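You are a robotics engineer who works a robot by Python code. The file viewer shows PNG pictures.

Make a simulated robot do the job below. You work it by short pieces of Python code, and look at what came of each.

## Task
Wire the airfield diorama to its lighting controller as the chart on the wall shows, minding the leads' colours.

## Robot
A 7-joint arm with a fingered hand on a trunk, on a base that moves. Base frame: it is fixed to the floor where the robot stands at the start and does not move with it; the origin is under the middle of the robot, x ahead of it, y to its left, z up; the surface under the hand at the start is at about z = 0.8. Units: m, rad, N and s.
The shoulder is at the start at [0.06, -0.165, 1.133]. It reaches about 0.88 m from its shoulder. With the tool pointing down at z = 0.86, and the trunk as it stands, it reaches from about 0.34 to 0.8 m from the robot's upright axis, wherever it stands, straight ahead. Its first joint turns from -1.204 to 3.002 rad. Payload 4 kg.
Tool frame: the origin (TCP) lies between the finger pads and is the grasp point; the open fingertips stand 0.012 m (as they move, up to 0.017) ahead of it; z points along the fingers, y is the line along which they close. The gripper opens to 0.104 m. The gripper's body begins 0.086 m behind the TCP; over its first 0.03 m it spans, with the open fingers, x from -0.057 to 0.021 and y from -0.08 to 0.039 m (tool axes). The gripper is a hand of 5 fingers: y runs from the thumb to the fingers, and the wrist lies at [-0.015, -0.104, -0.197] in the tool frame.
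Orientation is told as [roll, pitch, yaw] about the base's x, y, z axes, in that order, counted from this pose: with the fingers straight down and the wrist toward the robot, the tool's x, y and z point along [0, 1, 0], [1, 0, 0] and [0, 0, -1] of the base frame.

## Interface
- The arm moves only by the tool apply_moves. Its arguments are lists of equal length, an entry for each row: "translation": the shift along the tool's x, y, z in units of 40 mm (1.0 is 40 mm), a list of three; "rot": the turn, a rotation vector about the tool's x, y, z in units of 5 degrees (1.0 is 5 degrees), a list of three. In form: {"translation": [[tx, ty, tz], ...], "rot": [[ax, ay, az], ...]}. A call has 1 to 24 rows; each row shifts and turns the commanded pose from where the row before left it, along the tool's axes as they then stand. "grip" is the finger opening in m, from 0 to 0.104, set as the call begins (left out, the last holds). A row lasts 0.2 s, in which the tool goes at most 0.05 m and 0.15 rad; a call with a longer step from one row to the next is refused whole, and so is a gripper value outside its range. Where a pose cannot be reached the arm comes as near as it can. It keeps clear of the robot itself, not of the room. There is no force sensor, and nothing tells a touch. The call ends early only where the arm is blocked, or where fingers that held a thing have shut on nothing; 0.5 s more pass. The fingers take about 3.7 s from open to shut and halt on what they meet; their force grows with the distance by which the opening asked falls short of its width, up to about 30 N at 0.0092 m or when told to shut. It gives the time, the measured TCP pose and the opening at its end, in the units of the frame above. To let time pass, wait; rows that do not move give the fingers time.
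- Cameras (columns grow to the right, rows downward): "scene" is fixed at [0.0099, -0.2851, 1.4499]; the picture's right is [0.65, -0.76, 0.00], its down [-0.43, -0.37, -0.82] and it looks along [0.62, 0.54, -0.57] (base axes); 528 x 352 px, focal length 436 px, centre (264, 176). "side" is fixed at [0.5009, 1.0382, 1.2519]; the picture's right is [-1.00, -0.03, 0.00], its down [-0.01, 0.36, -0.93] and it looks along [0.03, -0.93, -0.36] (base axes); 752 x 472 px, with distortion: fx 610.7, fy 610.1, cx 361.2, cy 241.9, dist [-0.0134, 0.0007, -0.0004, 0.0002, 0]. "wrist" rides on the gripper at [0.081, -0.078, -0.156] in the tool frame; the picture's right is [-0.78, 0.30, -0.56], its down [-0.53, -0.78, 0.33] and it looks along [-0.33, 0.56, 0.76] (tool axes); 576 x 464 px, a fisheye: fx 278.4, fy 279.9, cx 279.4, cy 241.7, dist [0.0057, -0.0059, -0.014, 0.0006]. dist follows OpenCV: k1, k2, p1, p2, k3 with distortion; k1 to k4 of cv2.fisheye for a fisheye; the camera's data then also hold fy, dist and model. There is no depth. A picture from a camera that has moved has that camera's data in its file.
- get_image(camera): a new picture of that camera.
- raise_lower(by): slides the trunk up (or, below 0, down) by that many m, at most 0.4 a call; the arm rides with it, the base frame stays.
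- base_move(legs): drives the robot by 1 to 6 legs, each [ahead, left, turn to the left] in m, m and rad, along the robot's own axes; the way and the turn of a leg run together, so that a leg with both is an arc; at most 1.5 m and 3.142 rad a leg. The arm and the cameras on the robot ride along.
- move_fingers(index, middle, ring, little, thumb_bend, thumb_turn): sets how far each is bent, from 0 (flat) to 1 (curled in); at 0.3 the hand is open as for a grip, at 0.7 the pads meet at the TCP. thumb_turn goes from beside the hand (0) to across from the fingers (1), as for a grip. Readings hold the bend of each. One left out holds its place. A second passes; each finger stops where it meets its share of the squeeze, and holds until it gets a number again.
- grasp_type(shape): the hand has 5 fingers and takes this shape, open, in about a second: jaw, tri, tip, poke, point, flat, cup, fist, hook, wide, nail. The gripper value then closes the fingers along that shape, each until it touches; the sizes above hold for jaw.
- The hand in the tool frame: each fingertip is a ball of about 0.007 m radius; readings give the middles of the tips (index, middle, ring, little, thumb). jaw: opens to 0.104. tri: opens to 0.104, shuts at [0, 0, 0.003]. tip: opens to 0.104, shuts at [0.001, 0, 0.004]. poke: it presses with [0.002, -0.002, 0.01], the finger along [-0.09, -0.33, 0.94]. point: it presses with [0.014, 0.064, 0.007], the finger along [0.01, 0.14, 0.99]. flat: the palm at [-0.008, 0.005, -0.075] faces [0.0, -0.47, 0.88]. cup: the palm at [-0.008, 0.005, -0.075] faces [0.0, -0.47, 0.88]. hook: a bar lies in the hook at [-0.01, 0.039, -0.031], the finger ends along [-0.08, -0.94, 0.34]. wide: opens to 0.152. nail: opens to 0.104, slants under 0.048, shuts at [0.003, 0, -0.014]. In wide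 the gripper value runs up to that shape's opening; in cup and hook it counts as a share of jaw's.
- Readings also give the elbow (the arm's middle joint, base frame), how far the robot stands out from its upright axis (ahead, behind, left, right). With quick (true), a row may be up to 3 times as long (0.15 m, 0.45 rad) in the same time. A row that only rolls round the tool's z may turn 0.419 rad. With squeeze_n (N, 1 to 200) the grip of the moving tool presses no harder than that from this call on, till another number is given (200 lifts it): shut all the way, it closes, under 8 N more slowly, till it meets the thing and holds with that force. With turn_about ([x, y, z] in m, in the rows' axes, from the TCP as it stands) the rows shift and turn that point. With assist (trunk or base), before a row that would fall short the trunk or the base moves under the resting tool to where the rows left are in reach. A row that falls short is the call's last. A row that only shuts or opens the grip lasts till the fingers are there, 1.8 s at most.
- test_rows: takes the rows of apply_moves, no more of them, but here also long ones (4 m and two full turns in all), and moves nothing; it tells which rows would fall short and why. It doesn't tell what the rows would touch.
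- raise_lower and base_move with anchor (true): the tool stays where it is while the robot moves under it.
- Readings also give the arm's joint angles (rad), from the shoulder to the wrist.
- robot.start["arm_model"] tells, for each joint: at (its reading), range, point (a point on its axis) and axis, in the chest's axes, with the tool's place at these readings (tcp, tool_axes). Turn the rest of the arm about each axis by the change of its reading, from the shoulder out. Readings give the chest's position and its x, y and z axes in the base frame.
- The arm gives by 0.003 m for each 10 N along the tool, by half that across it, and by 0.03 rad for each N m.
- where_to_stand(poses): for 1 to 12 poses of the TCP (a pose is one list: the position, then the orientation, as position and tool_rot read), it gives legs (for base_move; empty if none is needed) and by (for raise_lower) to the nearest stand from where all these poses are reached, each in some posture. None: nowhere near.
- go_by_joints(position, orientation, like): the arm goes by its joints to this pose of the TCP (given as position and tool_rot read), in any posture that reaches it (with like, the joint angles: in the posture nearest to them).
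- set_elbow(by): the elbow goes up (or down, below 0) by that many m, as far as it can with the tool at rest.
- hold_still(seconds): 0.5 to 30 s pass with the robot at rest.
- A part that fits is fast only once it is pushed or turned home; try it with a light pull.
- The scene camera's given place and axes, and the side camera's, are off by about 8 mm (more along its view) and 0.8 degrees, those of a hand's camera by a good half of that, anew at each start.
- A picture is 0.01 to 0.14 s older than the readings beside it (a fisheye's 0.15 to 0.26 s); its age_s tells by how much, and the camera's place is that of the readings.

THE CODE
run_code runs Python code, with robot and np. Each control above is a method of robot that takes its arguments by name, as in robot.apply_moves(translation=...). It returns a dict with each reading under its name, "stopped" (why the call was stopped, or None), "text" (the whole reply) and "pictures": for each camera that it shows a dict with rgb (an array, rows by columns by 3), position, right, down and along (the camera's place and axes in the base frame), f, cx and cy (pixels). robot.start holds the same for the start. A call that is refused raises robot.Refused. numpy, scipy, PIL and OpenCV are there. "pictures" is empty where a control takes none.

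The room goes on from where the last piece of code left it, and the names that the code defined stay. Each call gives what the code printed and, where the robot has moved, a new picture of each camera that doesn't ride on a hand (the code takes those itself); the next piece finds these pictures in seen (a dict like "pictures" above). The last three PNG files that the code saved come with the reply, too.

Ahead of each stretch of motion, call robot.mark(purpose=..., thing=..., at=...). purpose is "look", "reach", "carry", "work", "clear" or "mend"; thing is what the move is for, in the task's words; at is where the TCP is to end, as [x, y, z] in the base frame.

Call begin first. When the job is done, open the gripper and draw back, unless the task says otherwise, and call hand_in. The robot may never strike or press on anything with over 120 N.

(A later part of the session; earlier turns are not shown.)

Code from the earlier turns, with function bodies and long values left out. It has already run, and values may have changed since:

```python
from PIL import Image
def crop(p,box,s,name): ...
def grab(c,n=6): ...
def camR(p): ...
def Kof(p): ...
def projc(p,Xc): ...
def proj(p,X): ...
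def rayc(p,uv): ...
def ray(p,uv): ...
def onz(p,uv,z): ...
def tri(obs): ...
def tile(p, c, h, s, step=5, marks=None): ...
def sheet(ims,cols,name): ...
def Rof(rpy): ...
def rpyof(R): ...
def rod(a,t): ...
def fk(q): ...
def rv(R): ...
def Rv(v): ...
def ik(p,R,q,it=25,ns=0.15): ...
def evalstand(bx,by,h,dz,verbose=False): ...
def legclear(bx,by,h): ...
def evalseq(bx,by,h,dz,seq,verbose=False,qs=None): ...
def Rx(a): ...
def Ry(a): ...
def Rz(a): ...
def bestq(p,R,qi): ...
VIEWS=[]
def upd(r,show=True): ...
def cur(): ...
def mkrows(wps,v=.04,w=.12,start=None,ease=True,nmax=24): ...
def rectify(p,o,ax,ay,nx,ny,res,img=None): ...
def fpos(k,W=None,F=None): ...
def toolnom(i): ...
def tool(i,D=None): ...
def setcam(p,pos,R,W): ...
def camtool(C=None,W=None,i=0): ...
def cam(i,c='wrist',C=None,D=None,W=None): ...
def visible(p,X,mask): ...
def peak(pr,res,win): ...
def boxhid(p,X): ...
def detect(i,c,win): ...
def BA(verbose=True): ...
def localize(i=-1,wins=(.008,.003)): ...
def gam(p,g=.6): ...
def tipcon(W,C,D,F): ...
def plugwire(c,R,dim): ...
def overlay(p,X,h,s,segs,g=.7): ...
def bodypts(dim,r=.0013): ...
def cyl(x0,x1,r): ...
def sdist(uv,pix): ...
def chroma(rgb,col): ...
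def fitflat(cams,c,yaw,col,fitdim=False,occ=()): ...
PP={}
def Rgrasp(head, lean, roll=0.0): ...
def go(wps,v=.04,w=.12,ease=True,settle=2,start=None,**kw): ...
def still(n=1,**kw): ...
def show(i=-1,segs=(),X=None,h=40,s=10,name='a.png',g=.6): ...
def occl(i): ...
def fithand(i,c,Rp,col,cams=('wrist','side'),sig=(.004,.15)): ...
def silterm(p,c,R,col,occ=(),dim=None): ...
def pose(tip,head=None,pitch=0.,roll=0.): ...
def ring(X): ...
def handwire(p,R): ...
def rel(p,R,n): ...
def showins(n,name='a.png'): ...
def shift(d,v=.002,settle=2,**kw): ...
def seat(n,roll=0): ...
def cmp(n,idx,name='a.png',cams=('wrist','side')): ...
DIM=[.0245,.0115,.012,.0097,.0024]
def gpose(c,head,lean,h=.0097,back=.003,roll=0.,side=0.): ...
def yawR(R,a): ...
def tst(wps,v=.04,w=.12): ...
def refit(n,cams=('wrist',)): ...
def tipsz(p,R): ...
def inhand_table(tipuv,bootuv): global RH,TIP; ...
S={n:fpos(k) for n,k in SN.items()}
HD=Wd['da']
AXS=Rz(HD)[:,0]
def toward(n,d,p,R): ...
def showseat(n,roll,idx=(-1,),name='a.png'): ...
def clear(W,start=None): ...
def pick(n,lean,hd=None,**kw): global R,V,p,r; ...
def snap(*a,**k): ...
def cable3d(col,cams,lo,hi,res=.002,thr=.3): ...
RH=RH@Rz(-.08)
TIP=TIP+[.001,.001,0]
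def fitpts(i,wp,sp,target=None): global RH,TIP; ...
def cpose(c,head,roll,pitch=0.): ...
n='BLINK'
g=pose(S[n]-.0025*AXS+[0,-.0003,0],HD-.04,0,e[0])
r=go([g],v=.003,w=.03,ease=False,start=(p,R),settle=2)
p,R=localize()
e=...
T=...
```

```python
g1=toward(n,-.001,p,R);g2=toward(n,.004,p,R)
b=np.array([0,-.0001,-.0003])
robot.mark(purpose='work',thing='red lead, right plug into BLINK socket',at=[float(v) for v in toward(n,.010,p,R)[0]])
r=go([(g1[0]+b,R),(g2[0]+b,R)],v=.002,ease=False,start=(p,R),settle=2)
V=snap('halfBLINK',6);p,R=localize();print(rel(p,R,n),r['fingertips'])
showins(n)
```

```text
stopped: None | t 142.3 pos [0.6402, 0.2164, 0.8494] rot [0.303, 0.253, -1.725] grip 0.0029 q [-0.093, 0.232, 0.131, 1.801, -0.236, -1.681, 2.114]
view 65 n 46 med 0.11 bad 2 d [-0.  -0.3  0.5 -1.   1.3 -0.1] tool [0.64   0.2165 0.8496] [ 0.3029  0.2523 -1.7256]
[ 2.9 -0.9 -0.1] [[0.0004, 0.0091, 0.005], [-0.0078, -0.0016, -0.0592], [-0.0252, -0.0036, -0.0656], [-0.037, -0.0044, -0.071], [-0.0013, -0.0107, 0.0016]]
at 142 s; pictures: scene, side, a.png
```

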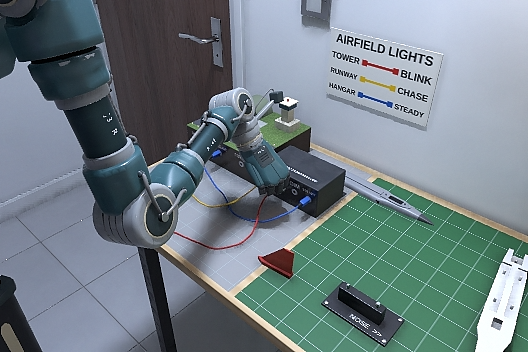

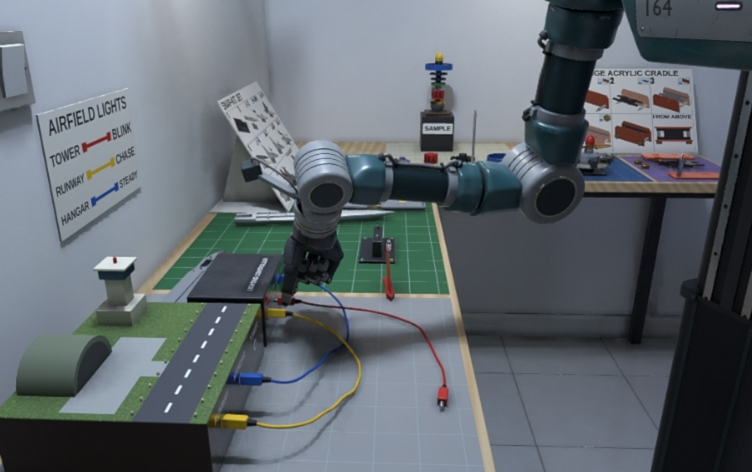

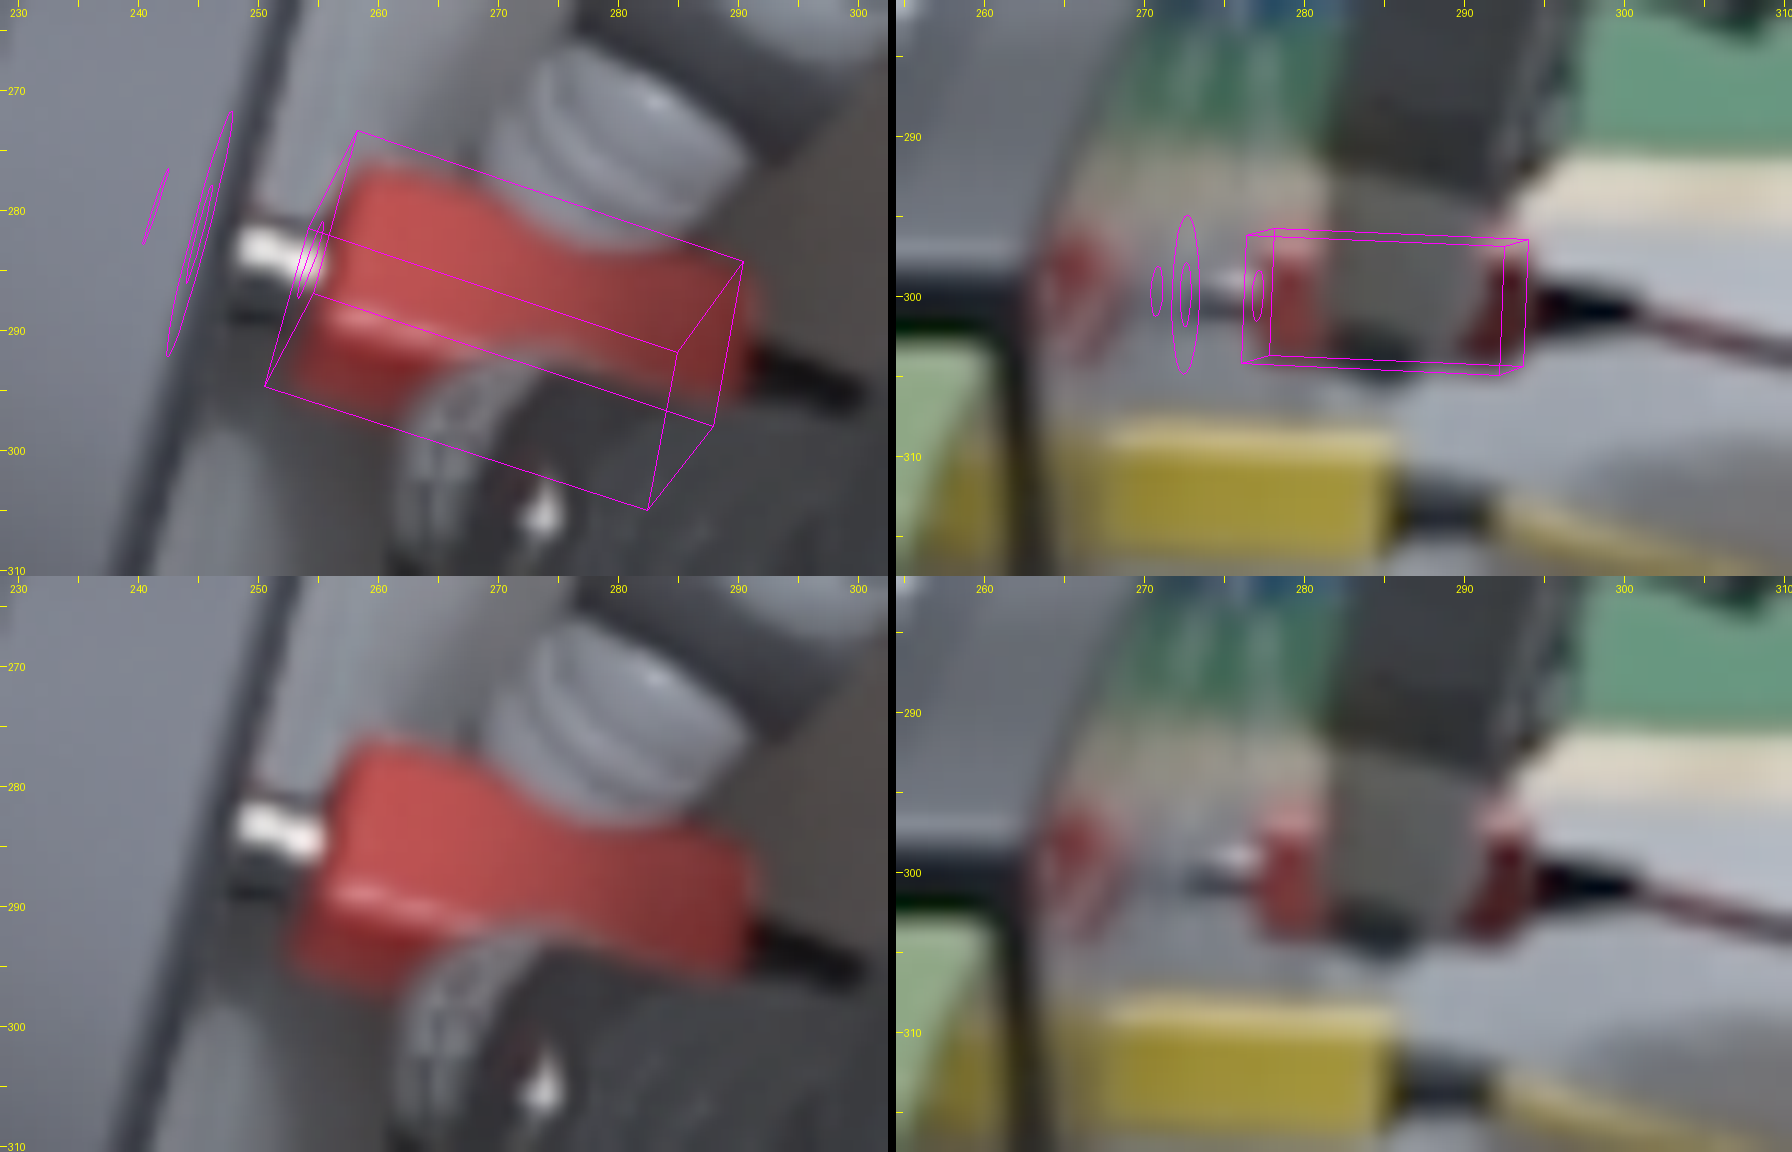

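```python
TIP0,RH0=TIP.copy(),RH.copy()
tip,e2=fitpts(-1,dict(mid=(251.8,283.9),fr=(258.7,276.0),rr=(291.3,284.5),flb=(252.8,294.8)),dict(mid=(275.8,300.0),boot=(300.7,300.8)),'BLINK')
TIP,RH=TIP0,RH0
T=[]
for i,nn in((37,'STEADY'),(55,'HANGAR'),(65,'BLINK')):
    X=S[nn]-.016*AXS
    T+=[overlay(cam(i),X,(36,24),12,ring(S[nn])+[(S[nn],S[nn]-.045*AXS)],.7),overlay(cam(i,'side'),X,(24,16),18,ring(S[nn])+[(S[nn],S[nn]-.045*AXS)],.7)]
sheet(T,2,'a.png')
```

```text
res [ 0.6  0.5  0.  -0.1 -0.6  0.1  0.1 -0.3  0.3 -0.  -0.6 -0.1] 
tip [0.6645 0.2189 0.8448] rpy [ 0.3523 -0.0226 -0.0049] TIP [ 0.0209 -0.0047  0.013 ] axis [ 0.9389 -0.1503  0.3096]
tip - socket (along,left,up) mm [2.1 0.3 0.3]
at 142 s; pictures: a.png
```

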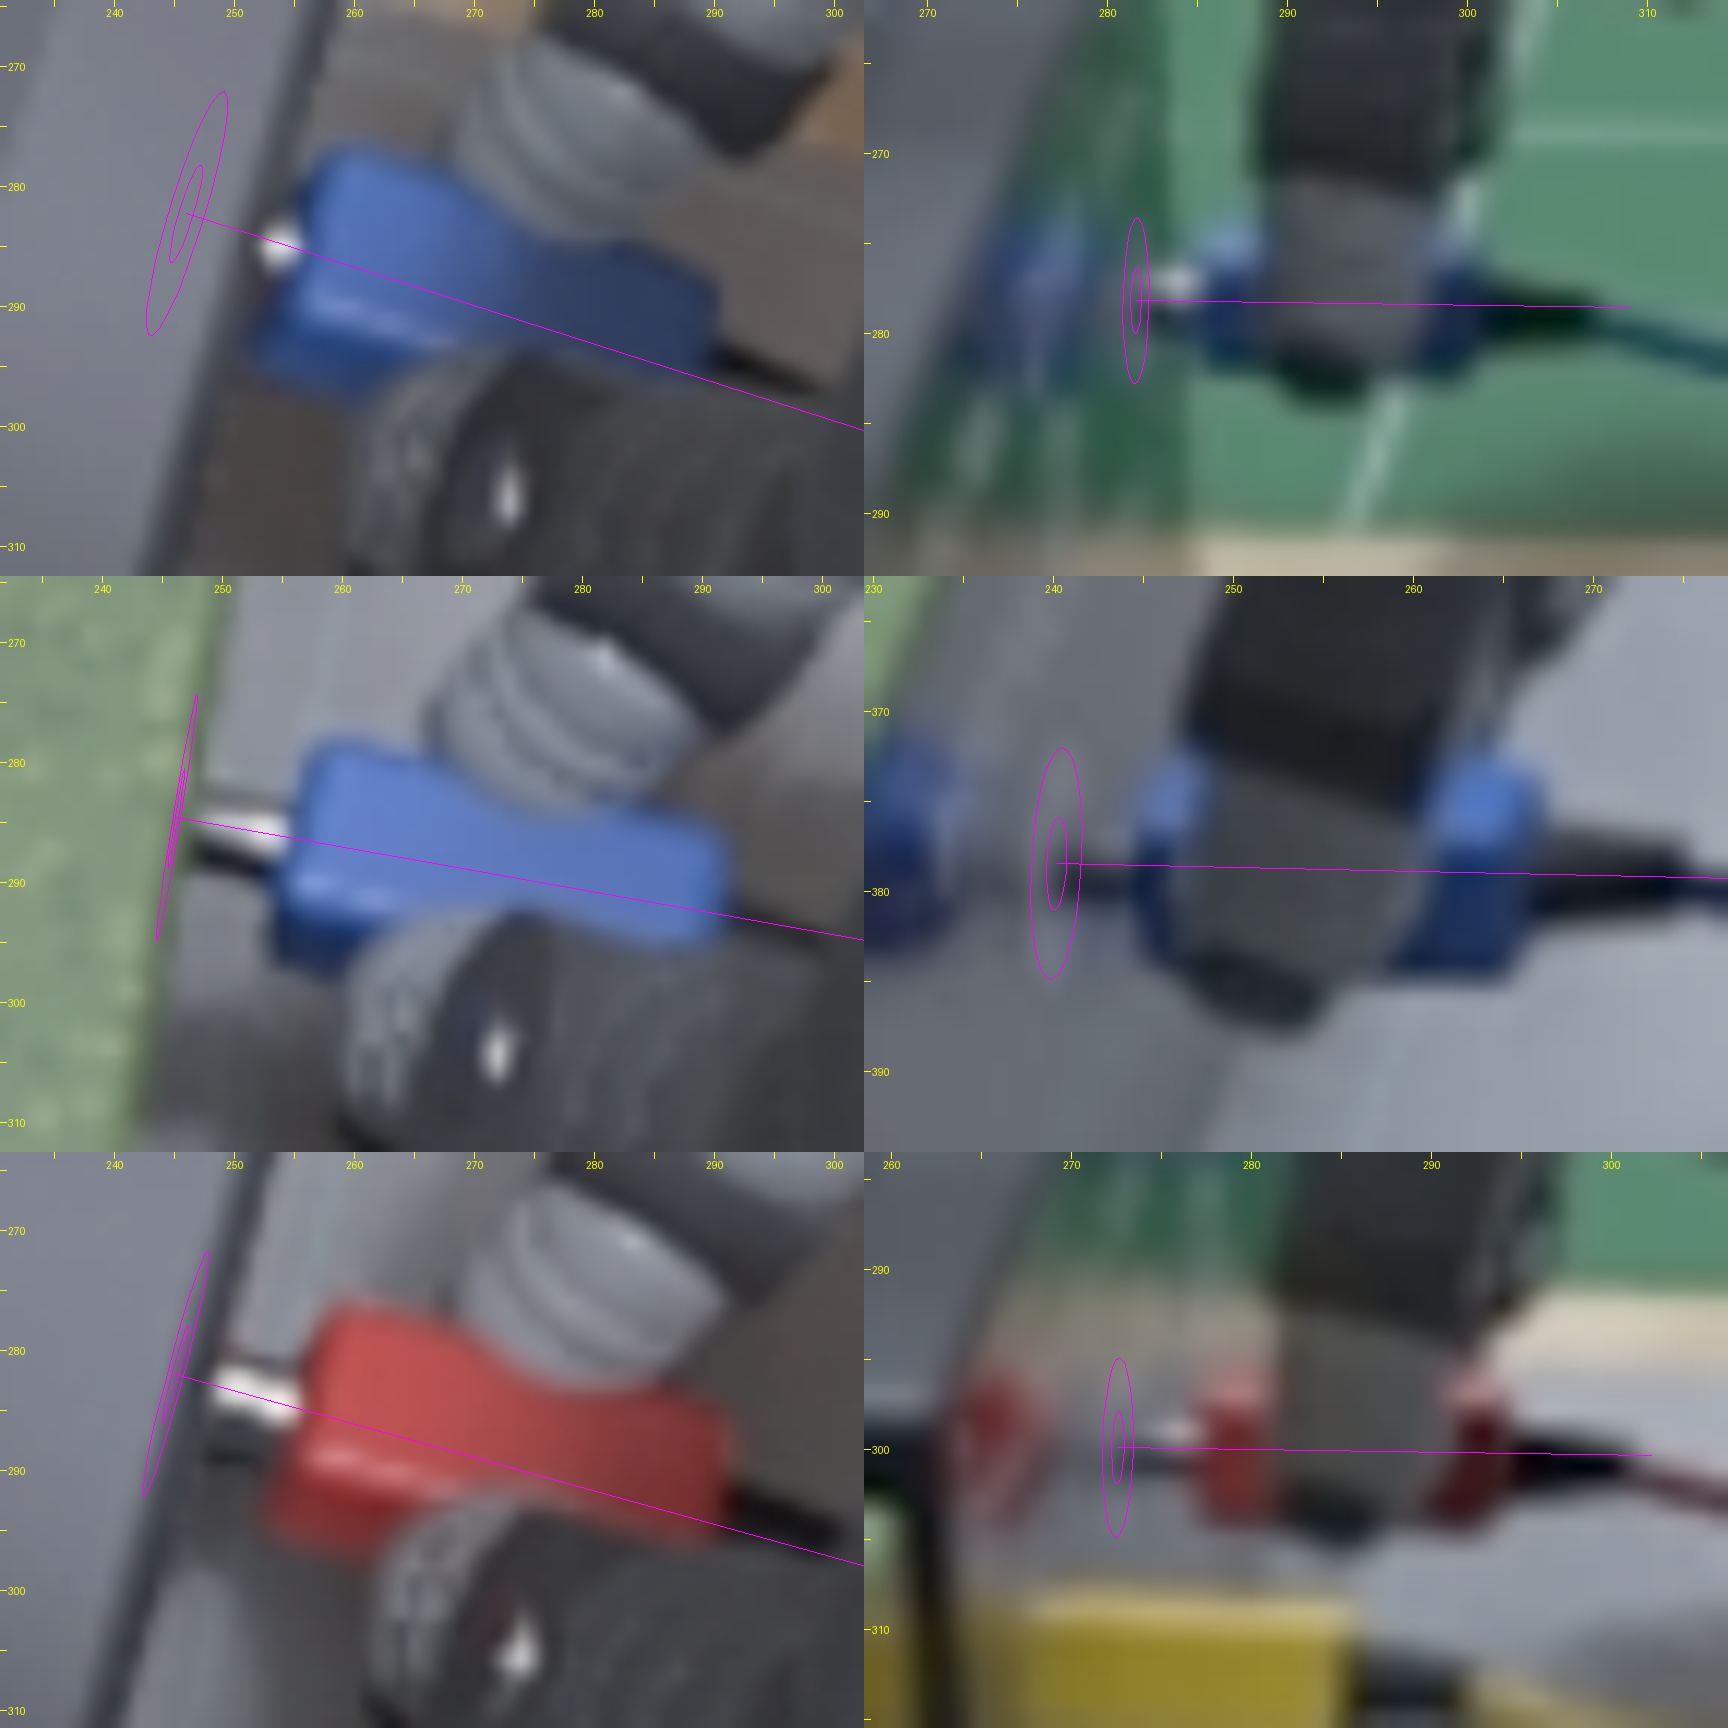

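```python
r=shift(.0115*AXS+[0,.0024,-.0005],v=.0025)
V=snap('inBLINK',6);p,R=localize();print(rel(p,R,n),r['fingertips'])
showseat(n,.35)
```

```text
stopped: None | t 144.1 pos [0.6444, 0.2171, 0.8493] rot [0.295, 0.251, -1.73] grip 0.0031 q [-0.068, 0.234, 0.131, 1.773, -0.237, -1.686, 2.108]
view 66 n 43 med 0.1 bad 1 d [-0.1 -0.8  0.6 -0.2 -0.4 -0.4] tool [0.6445 0.2166 0.8496] [ 0.2966  0.2503 -1.73  ]
[ 7.4 -0.8 -0.3] [[0.0008, 0.0101, 0.0051], [-0.0078, -0.0016, -0.0592], [-0.0252, -0.0036, -0.0656], [-0.037, -0.0044, -0.071], [-0.0038, -0.009, 0.0007]]
at 144 s; pictures: scene, side, a.png
```

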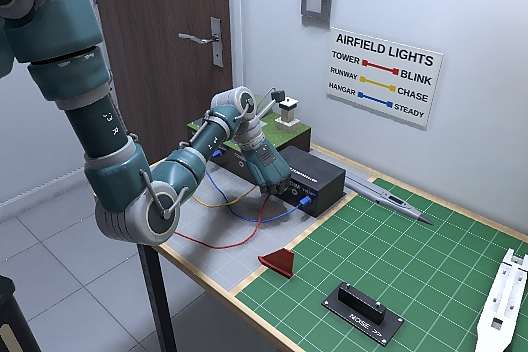

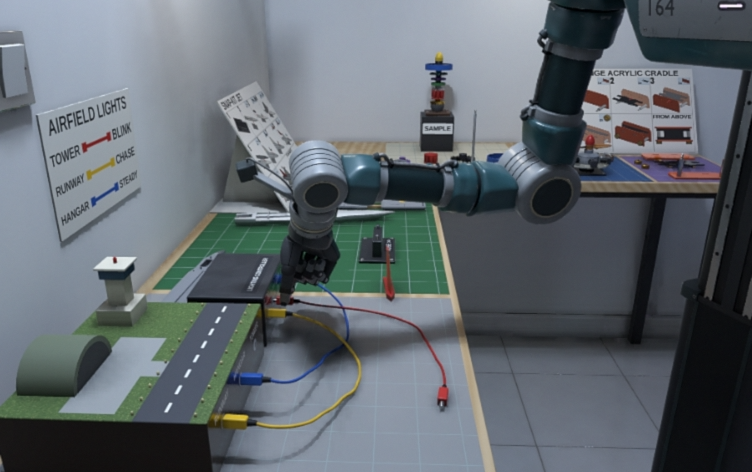

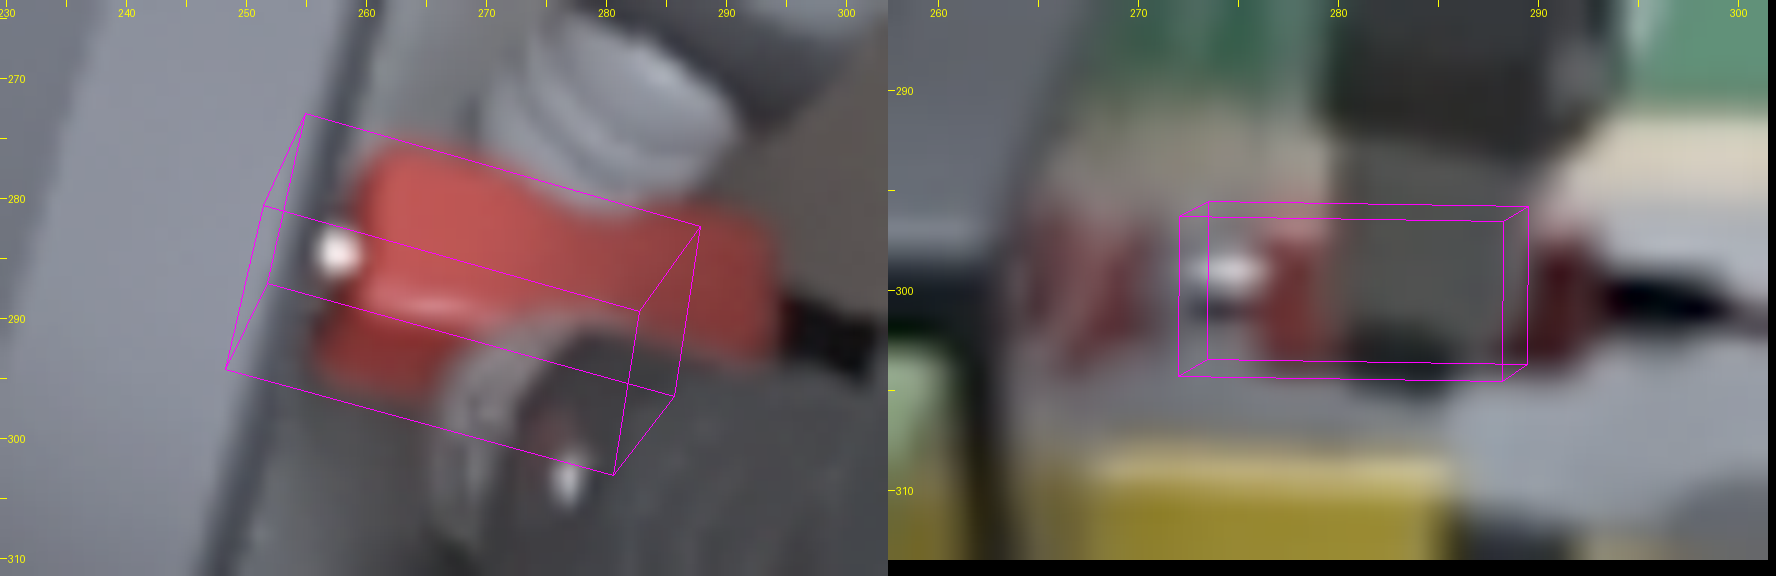

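```python
TIP0,RH0=TIP.copy(),RH.copy()
tip,e2=fitpts(-1,dict(mid=(255.5,284.4),fr=(261.5,276.0),rr=(294.3,282.3),flb=(255.5,294.6)),dict(mid=(274.3,299.9),boot=(299.2,300.5)),'BLINK')
TIP,RH=TIP0,RH0
T=[]
for i,nn in((28,'CHASE'),(29,'CHASE'),(38,'STEADY'),(56,'HANGAR'),(57,'HANGAR'),(66,'BLINK')):
    X=S[nn]-.016*AXS
    T+=[overlay(cam(i),X,(36,24),12,ring(S[nn])+[(S[nn],S[nn]-.045*AXS)]+seat(nn,.3),.7)]
sheet(T,2,'a.png')
for i in (26,27,28,29,30,36,37,38,39,54,55,56,57,58,64,65,66):
    nn=[k for k in S if k in VIEWS[i]['name']][0];pp,RR=tool(i);print(i,VIEWS[i]['name'],(Rz(HD).T@(pp-S[nn])*1000).round(1),np.array(VIEWS[i]['r']['fingertips'])[[0,4]].tolist())
```

```text
res [-0.   0.1 -0.  -0.1 -0.8  0.3  0.9 -0.3  0.3 -0.1 -0.5 -0.1] 
tip [0.6668 0.219  0.8452] rpy [ 0.2919 -0.0504  0.0578] TIP [ 0.019  -0.0046  0.0119] axis [ 0.9314 -0.2208  0.2893]
tip - socket (along,left,up) mm [4.4 0.4 0.6]
26 mouthCHASE [-27.4  -2.2   4.8] [[0.0009, 0.0092, 0.0045], [0.0009, -0.0121, 0.003]]
27 halfCHASE [-20.5  -4.    6.7] [[0.0011, 0.0094, 0.0052], [-0.0016, -0.01, 0.0017]]
28 inCHASE [-14.6  -1.7   6. ] [[0.0014, 0.011, 0.0045], [-0.0007, -0.0091, 0.0014]]
29 inCHASE2 [-13.7  -1.4   6.2] [[0.0014, 0.011, 0.0045], [-0.003, -0.0085, 0.0012]]
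30 pullCHASE [-14.8  -1.    5.8] [[0.0014, 0.011, 0.0045], [-0.0007, -0.0085, 0.0018]]
36 mouthSTEADY [-28.6  -2.2   5.8] [[0.0004, 0.007, 0.0047], [-0.0006, -0.0133, 0.0025]]
37 halfSTEADY [-21.3  -3.1   6. ] [[0.0009, 0.0078, 0.005], [-0.0007, -0.0119, 0.0035]]
38 inSTEADY [-13.   -2.5   6.3] [[0.0007, 0.0091, 0.0048], [-0.0026, -0.0103, 0.0012]]
39 pullSTEADY [-15.5  -1.5   6.7] [[0.0007, 0.0091, 0.0048], [-0.0005, -0.0113, 0.0031]]
54 mouthHANGAR2 [-26.5  -2.    7. ] [[0.0011, 0.0076, 0.0045], [-0.0001, -0.0127, 0.004]]
55 halfHANGAR [-21.6  -1.    7.4] [[0.0011, 0.0076, 0.0045], [-0.0006, -0.0122, 0.003]]
56 inHANGAR [-17.6  -0.    8.2] [[0.0002, 0.0094, 0.0048], [-0.0022, -0.0101, 0.0016]]
57 inHANGAR2 [-12.2   0.3   7. ] [[0.0011, 0.0112, 0.0048], [-0.0031, -0.0081, 0.0022]]
58 pullHANGAR [-14.9   0.6   7. ] [[0.0011, 0.0112, 0.0048], [0.0014, -0.009, 0.0033]]
64 mouthBLINK [-28.3  -2.5   4.7] [[0.0002, 0.0078, 0.004], [-0.0004, -0.0122, 0.0034]]
65 halfBLINK [-22.4  -2.6   5.1] [[0.0004, 0.0091, 0.005], [-0.0013, -0.0107, 0.0016]]
66 inBLINK [-17.9  -2.5   5.1] [[0.0008, 0.0101, 0.0051], [-0.0038, -0.009, 0.0007]]
at 144 s; pictures: a.png
```

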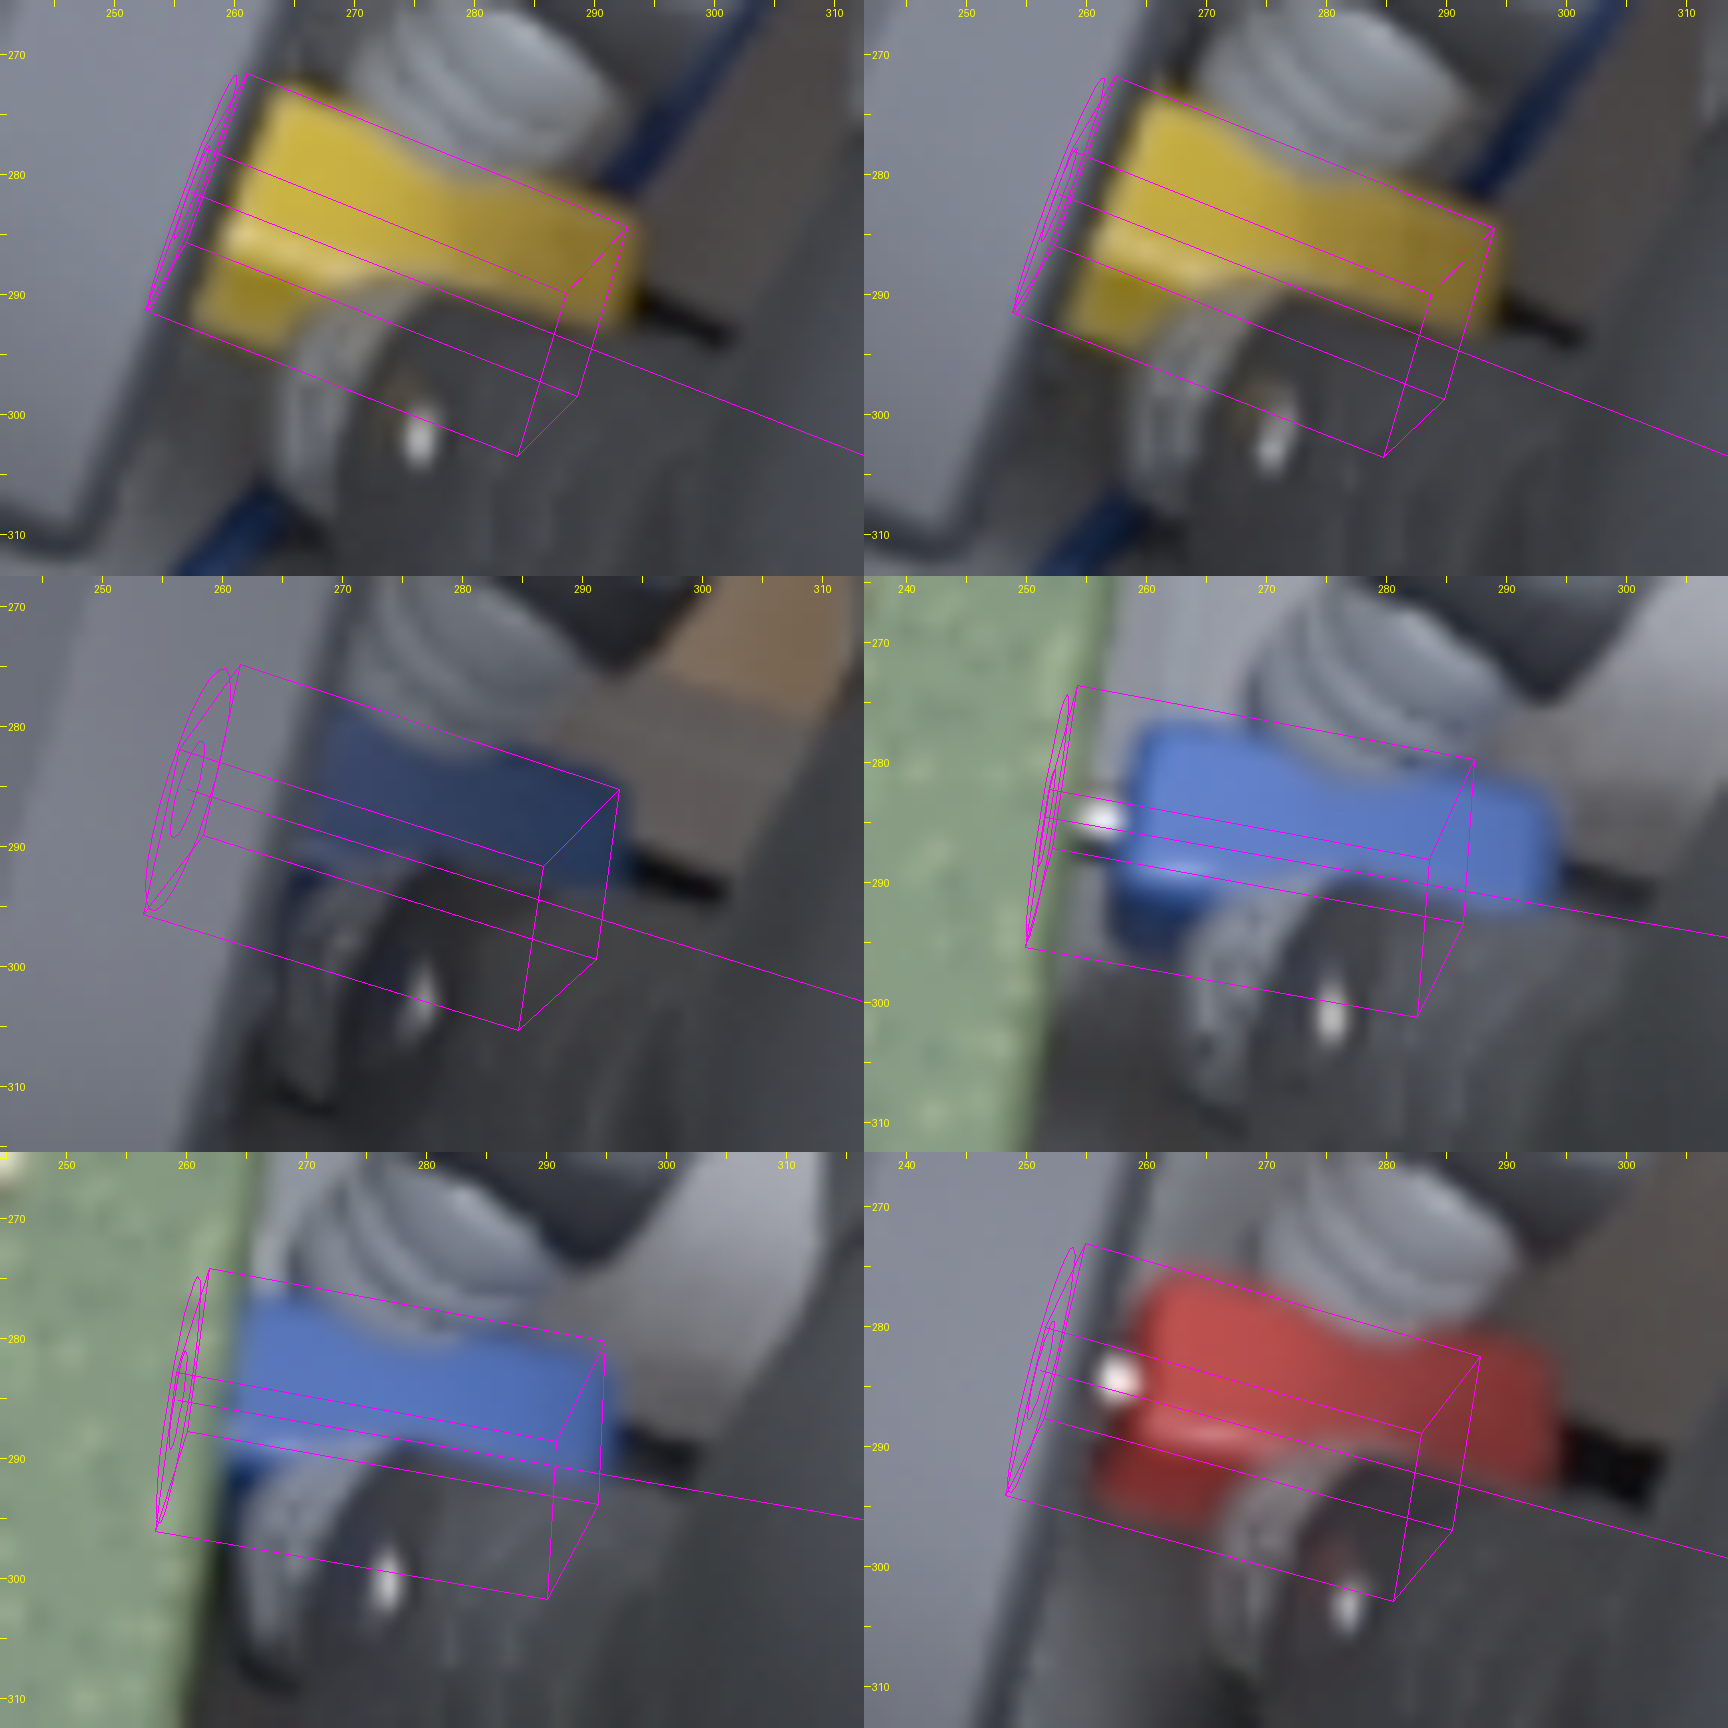

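```python
r=shift(.006*AXS+[0,.0028,0],v=.0022)
V=snap('inBLINK2',6);p,R=localize();print(rel(p,R,n),r['fingertips'])
showseat(n,.33)
```

```text
stopped: None | t 145.3 pos [0.6498, 0.2182, 0.8495] rot [0.296, 0.247, -1.731] grip 0.0031 q [-0.049, 0.232, 0.127, 1.758, -0.241, -1.689, 2.107]
view 67 n 46 med 0.11 bad 1 d [ 0.7  0.1  0.5  0.8 -0.2 -0.1] tool [0.649  0.2189 0.8504] [ 0.2954  0.2487 -1.7315]
[11.8  1.6  0.5] [[0.0011, 0.0104, 0.0046], [-0.0078, -0.0016, -0.0592], [-0.0252, -0.0036, -0.0656], [-0.037, -0.0044, -0.071], [-0.0006, -0.008, 0.0018]]
at 145 s; pictures: scene, side, a.png
```

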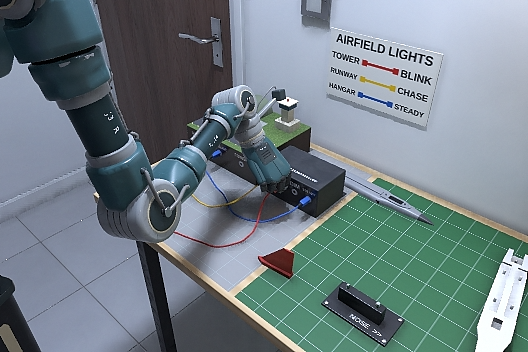

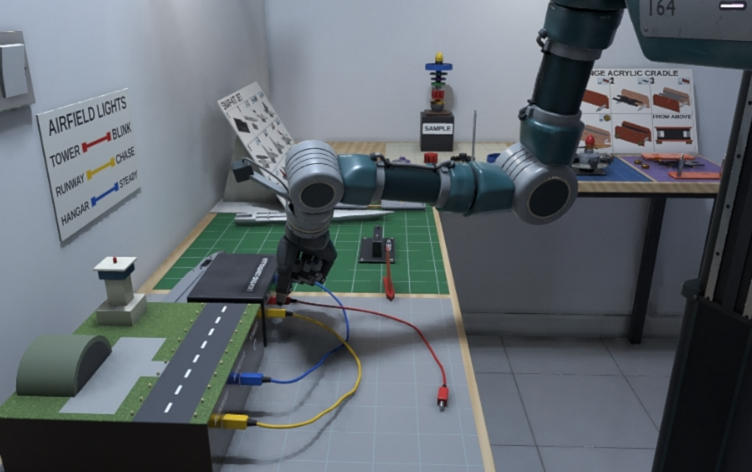

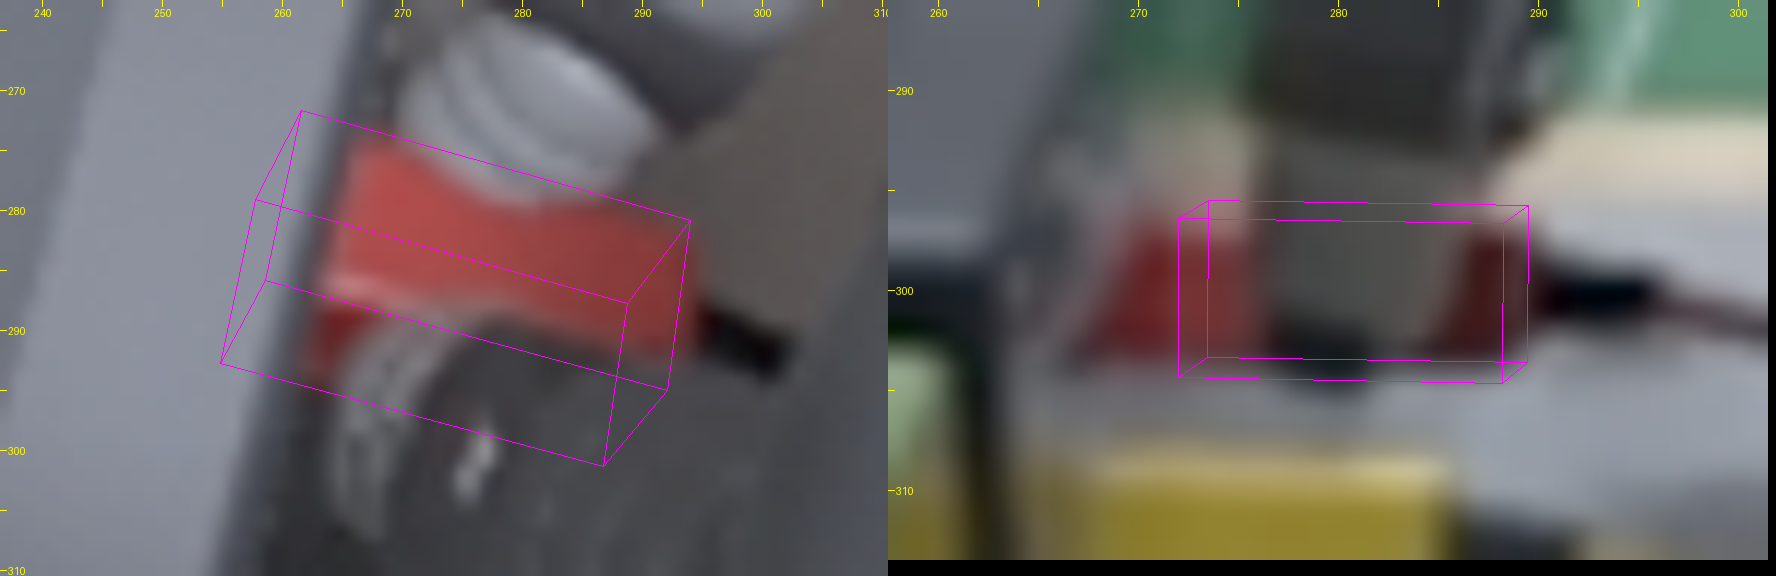

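```python
r=shift(-.0133*AXS+[0,-.0038,0],v=.003)
V=snap('pullBLINK',6);p,R=localize();print(rel(p,R,n),r['fingertips'])
showseat(n,.33,(-2,-1))
```

```text
stopped: None | t 147.0 pos [0.6458, 0.2192, 0.8501] rot [0.308, 0.253, -1.721] grip 0.0032 q [-0.079, 0.227, 0.133, 1.791, -0.244, -1.677, 2.107]
view 68 n 44 med 0.11 bad 1 d [ 0.8 -0.   0.5 -0.6 -0.5 -0.2] tool [0.6461 0.2191 0.8501] [ 0.3071  0.2522 -1.7212]
[9.  1.9 0.5] [[0.0011, 0.0104, 0.0046], [-0.0078, -0.0016, -0.0592], [-0.0252, -0.0036, -0.0656], [-0.037, -0.0044, -0.071], [0.0025, -0.0088, 0.0016]]
at 147 s; pictures: scene, side, a.png
```

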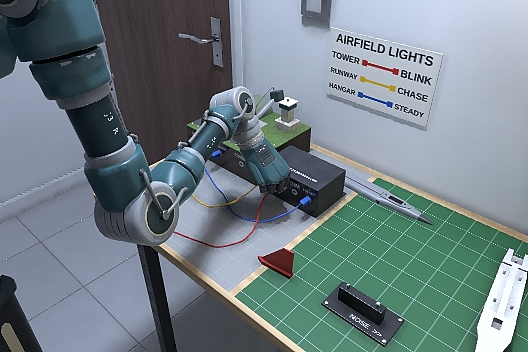

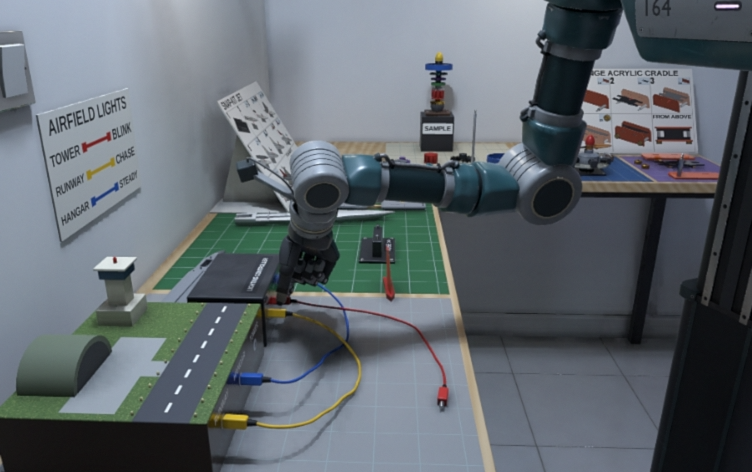

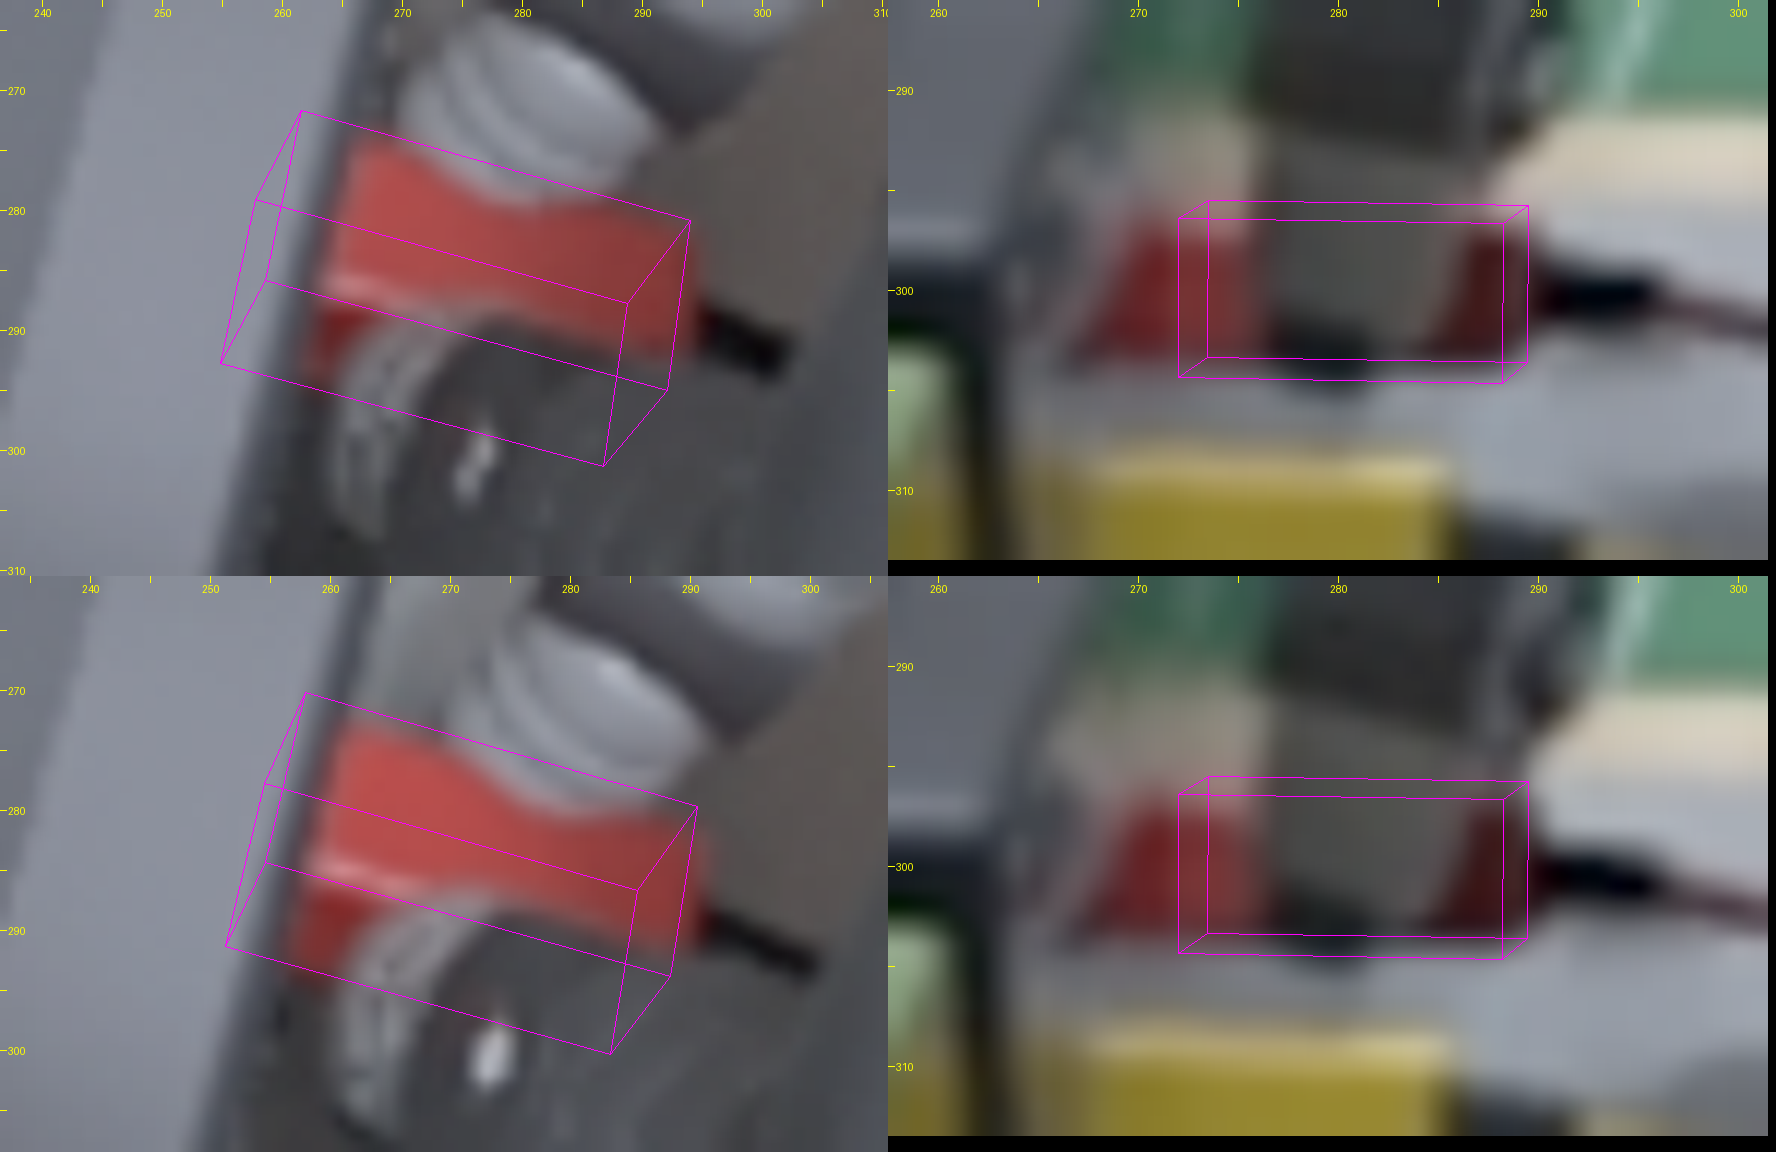

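```python
robot.mark(purpose='clear',thing='red lead, right plug in BLINK',at=[float(v) for v in p+[-.012,-.005,.035]])
r=still(grip=.022)
V=snap('relBLINK',6);p,R=localize();print(r['fingertips'])
showseat(n,.3)
c,hd=PP['RL']
x,er=fitflat([cam(-1,'side')],c,hd,'R');print(x,er)
x0,er=fitflat([cam(60,'side')],c,hd,'R');print(x0,er)
print(proj(cam(-1),c))
sheet([overlay(cam(i,'side'),c,(20,20),16,plugwire(c,Rz(hd),DIM),.7) for i in (60,-1)],2,'b.png')
Image.fromarray(cam(-1)['rgb']).resize((1152,928),Image.BICUBIC).save('c.png')
```

```text
stopped: None | t 148.6 pos [0.645, 0.218, 0.8497] rot [0.304, 0.254, -1.723] grip 0.0234 q [-0.079, 0.225, 0.133, 1.789, -0.244, -1.677, 2.108]
view 69 n 45 med 0.11 bad 1 d [ 0.2  0.6  0.2 -0.9  0.2 -0.4] tool [0.6448 0.2183 0.8492] [ 0.3039  0.252  -1.7254]
[[0.0005, 0.018, 0.0043], [-0.0081, -0.0043, -0.0501], [-0.0248, -0.0053, -0.0567], [-0.0368, -0.0077, -0.0631], [-0.0005, -0.0188, 0.0032]]
[0.4226 0.4005 1.3971] 0.108
[0.4238 0.4001 1.5345] 0.112
[[416.5856 477.4598]]
at 149 s; pictures: scene, side, a.png, b.png, c.png
```

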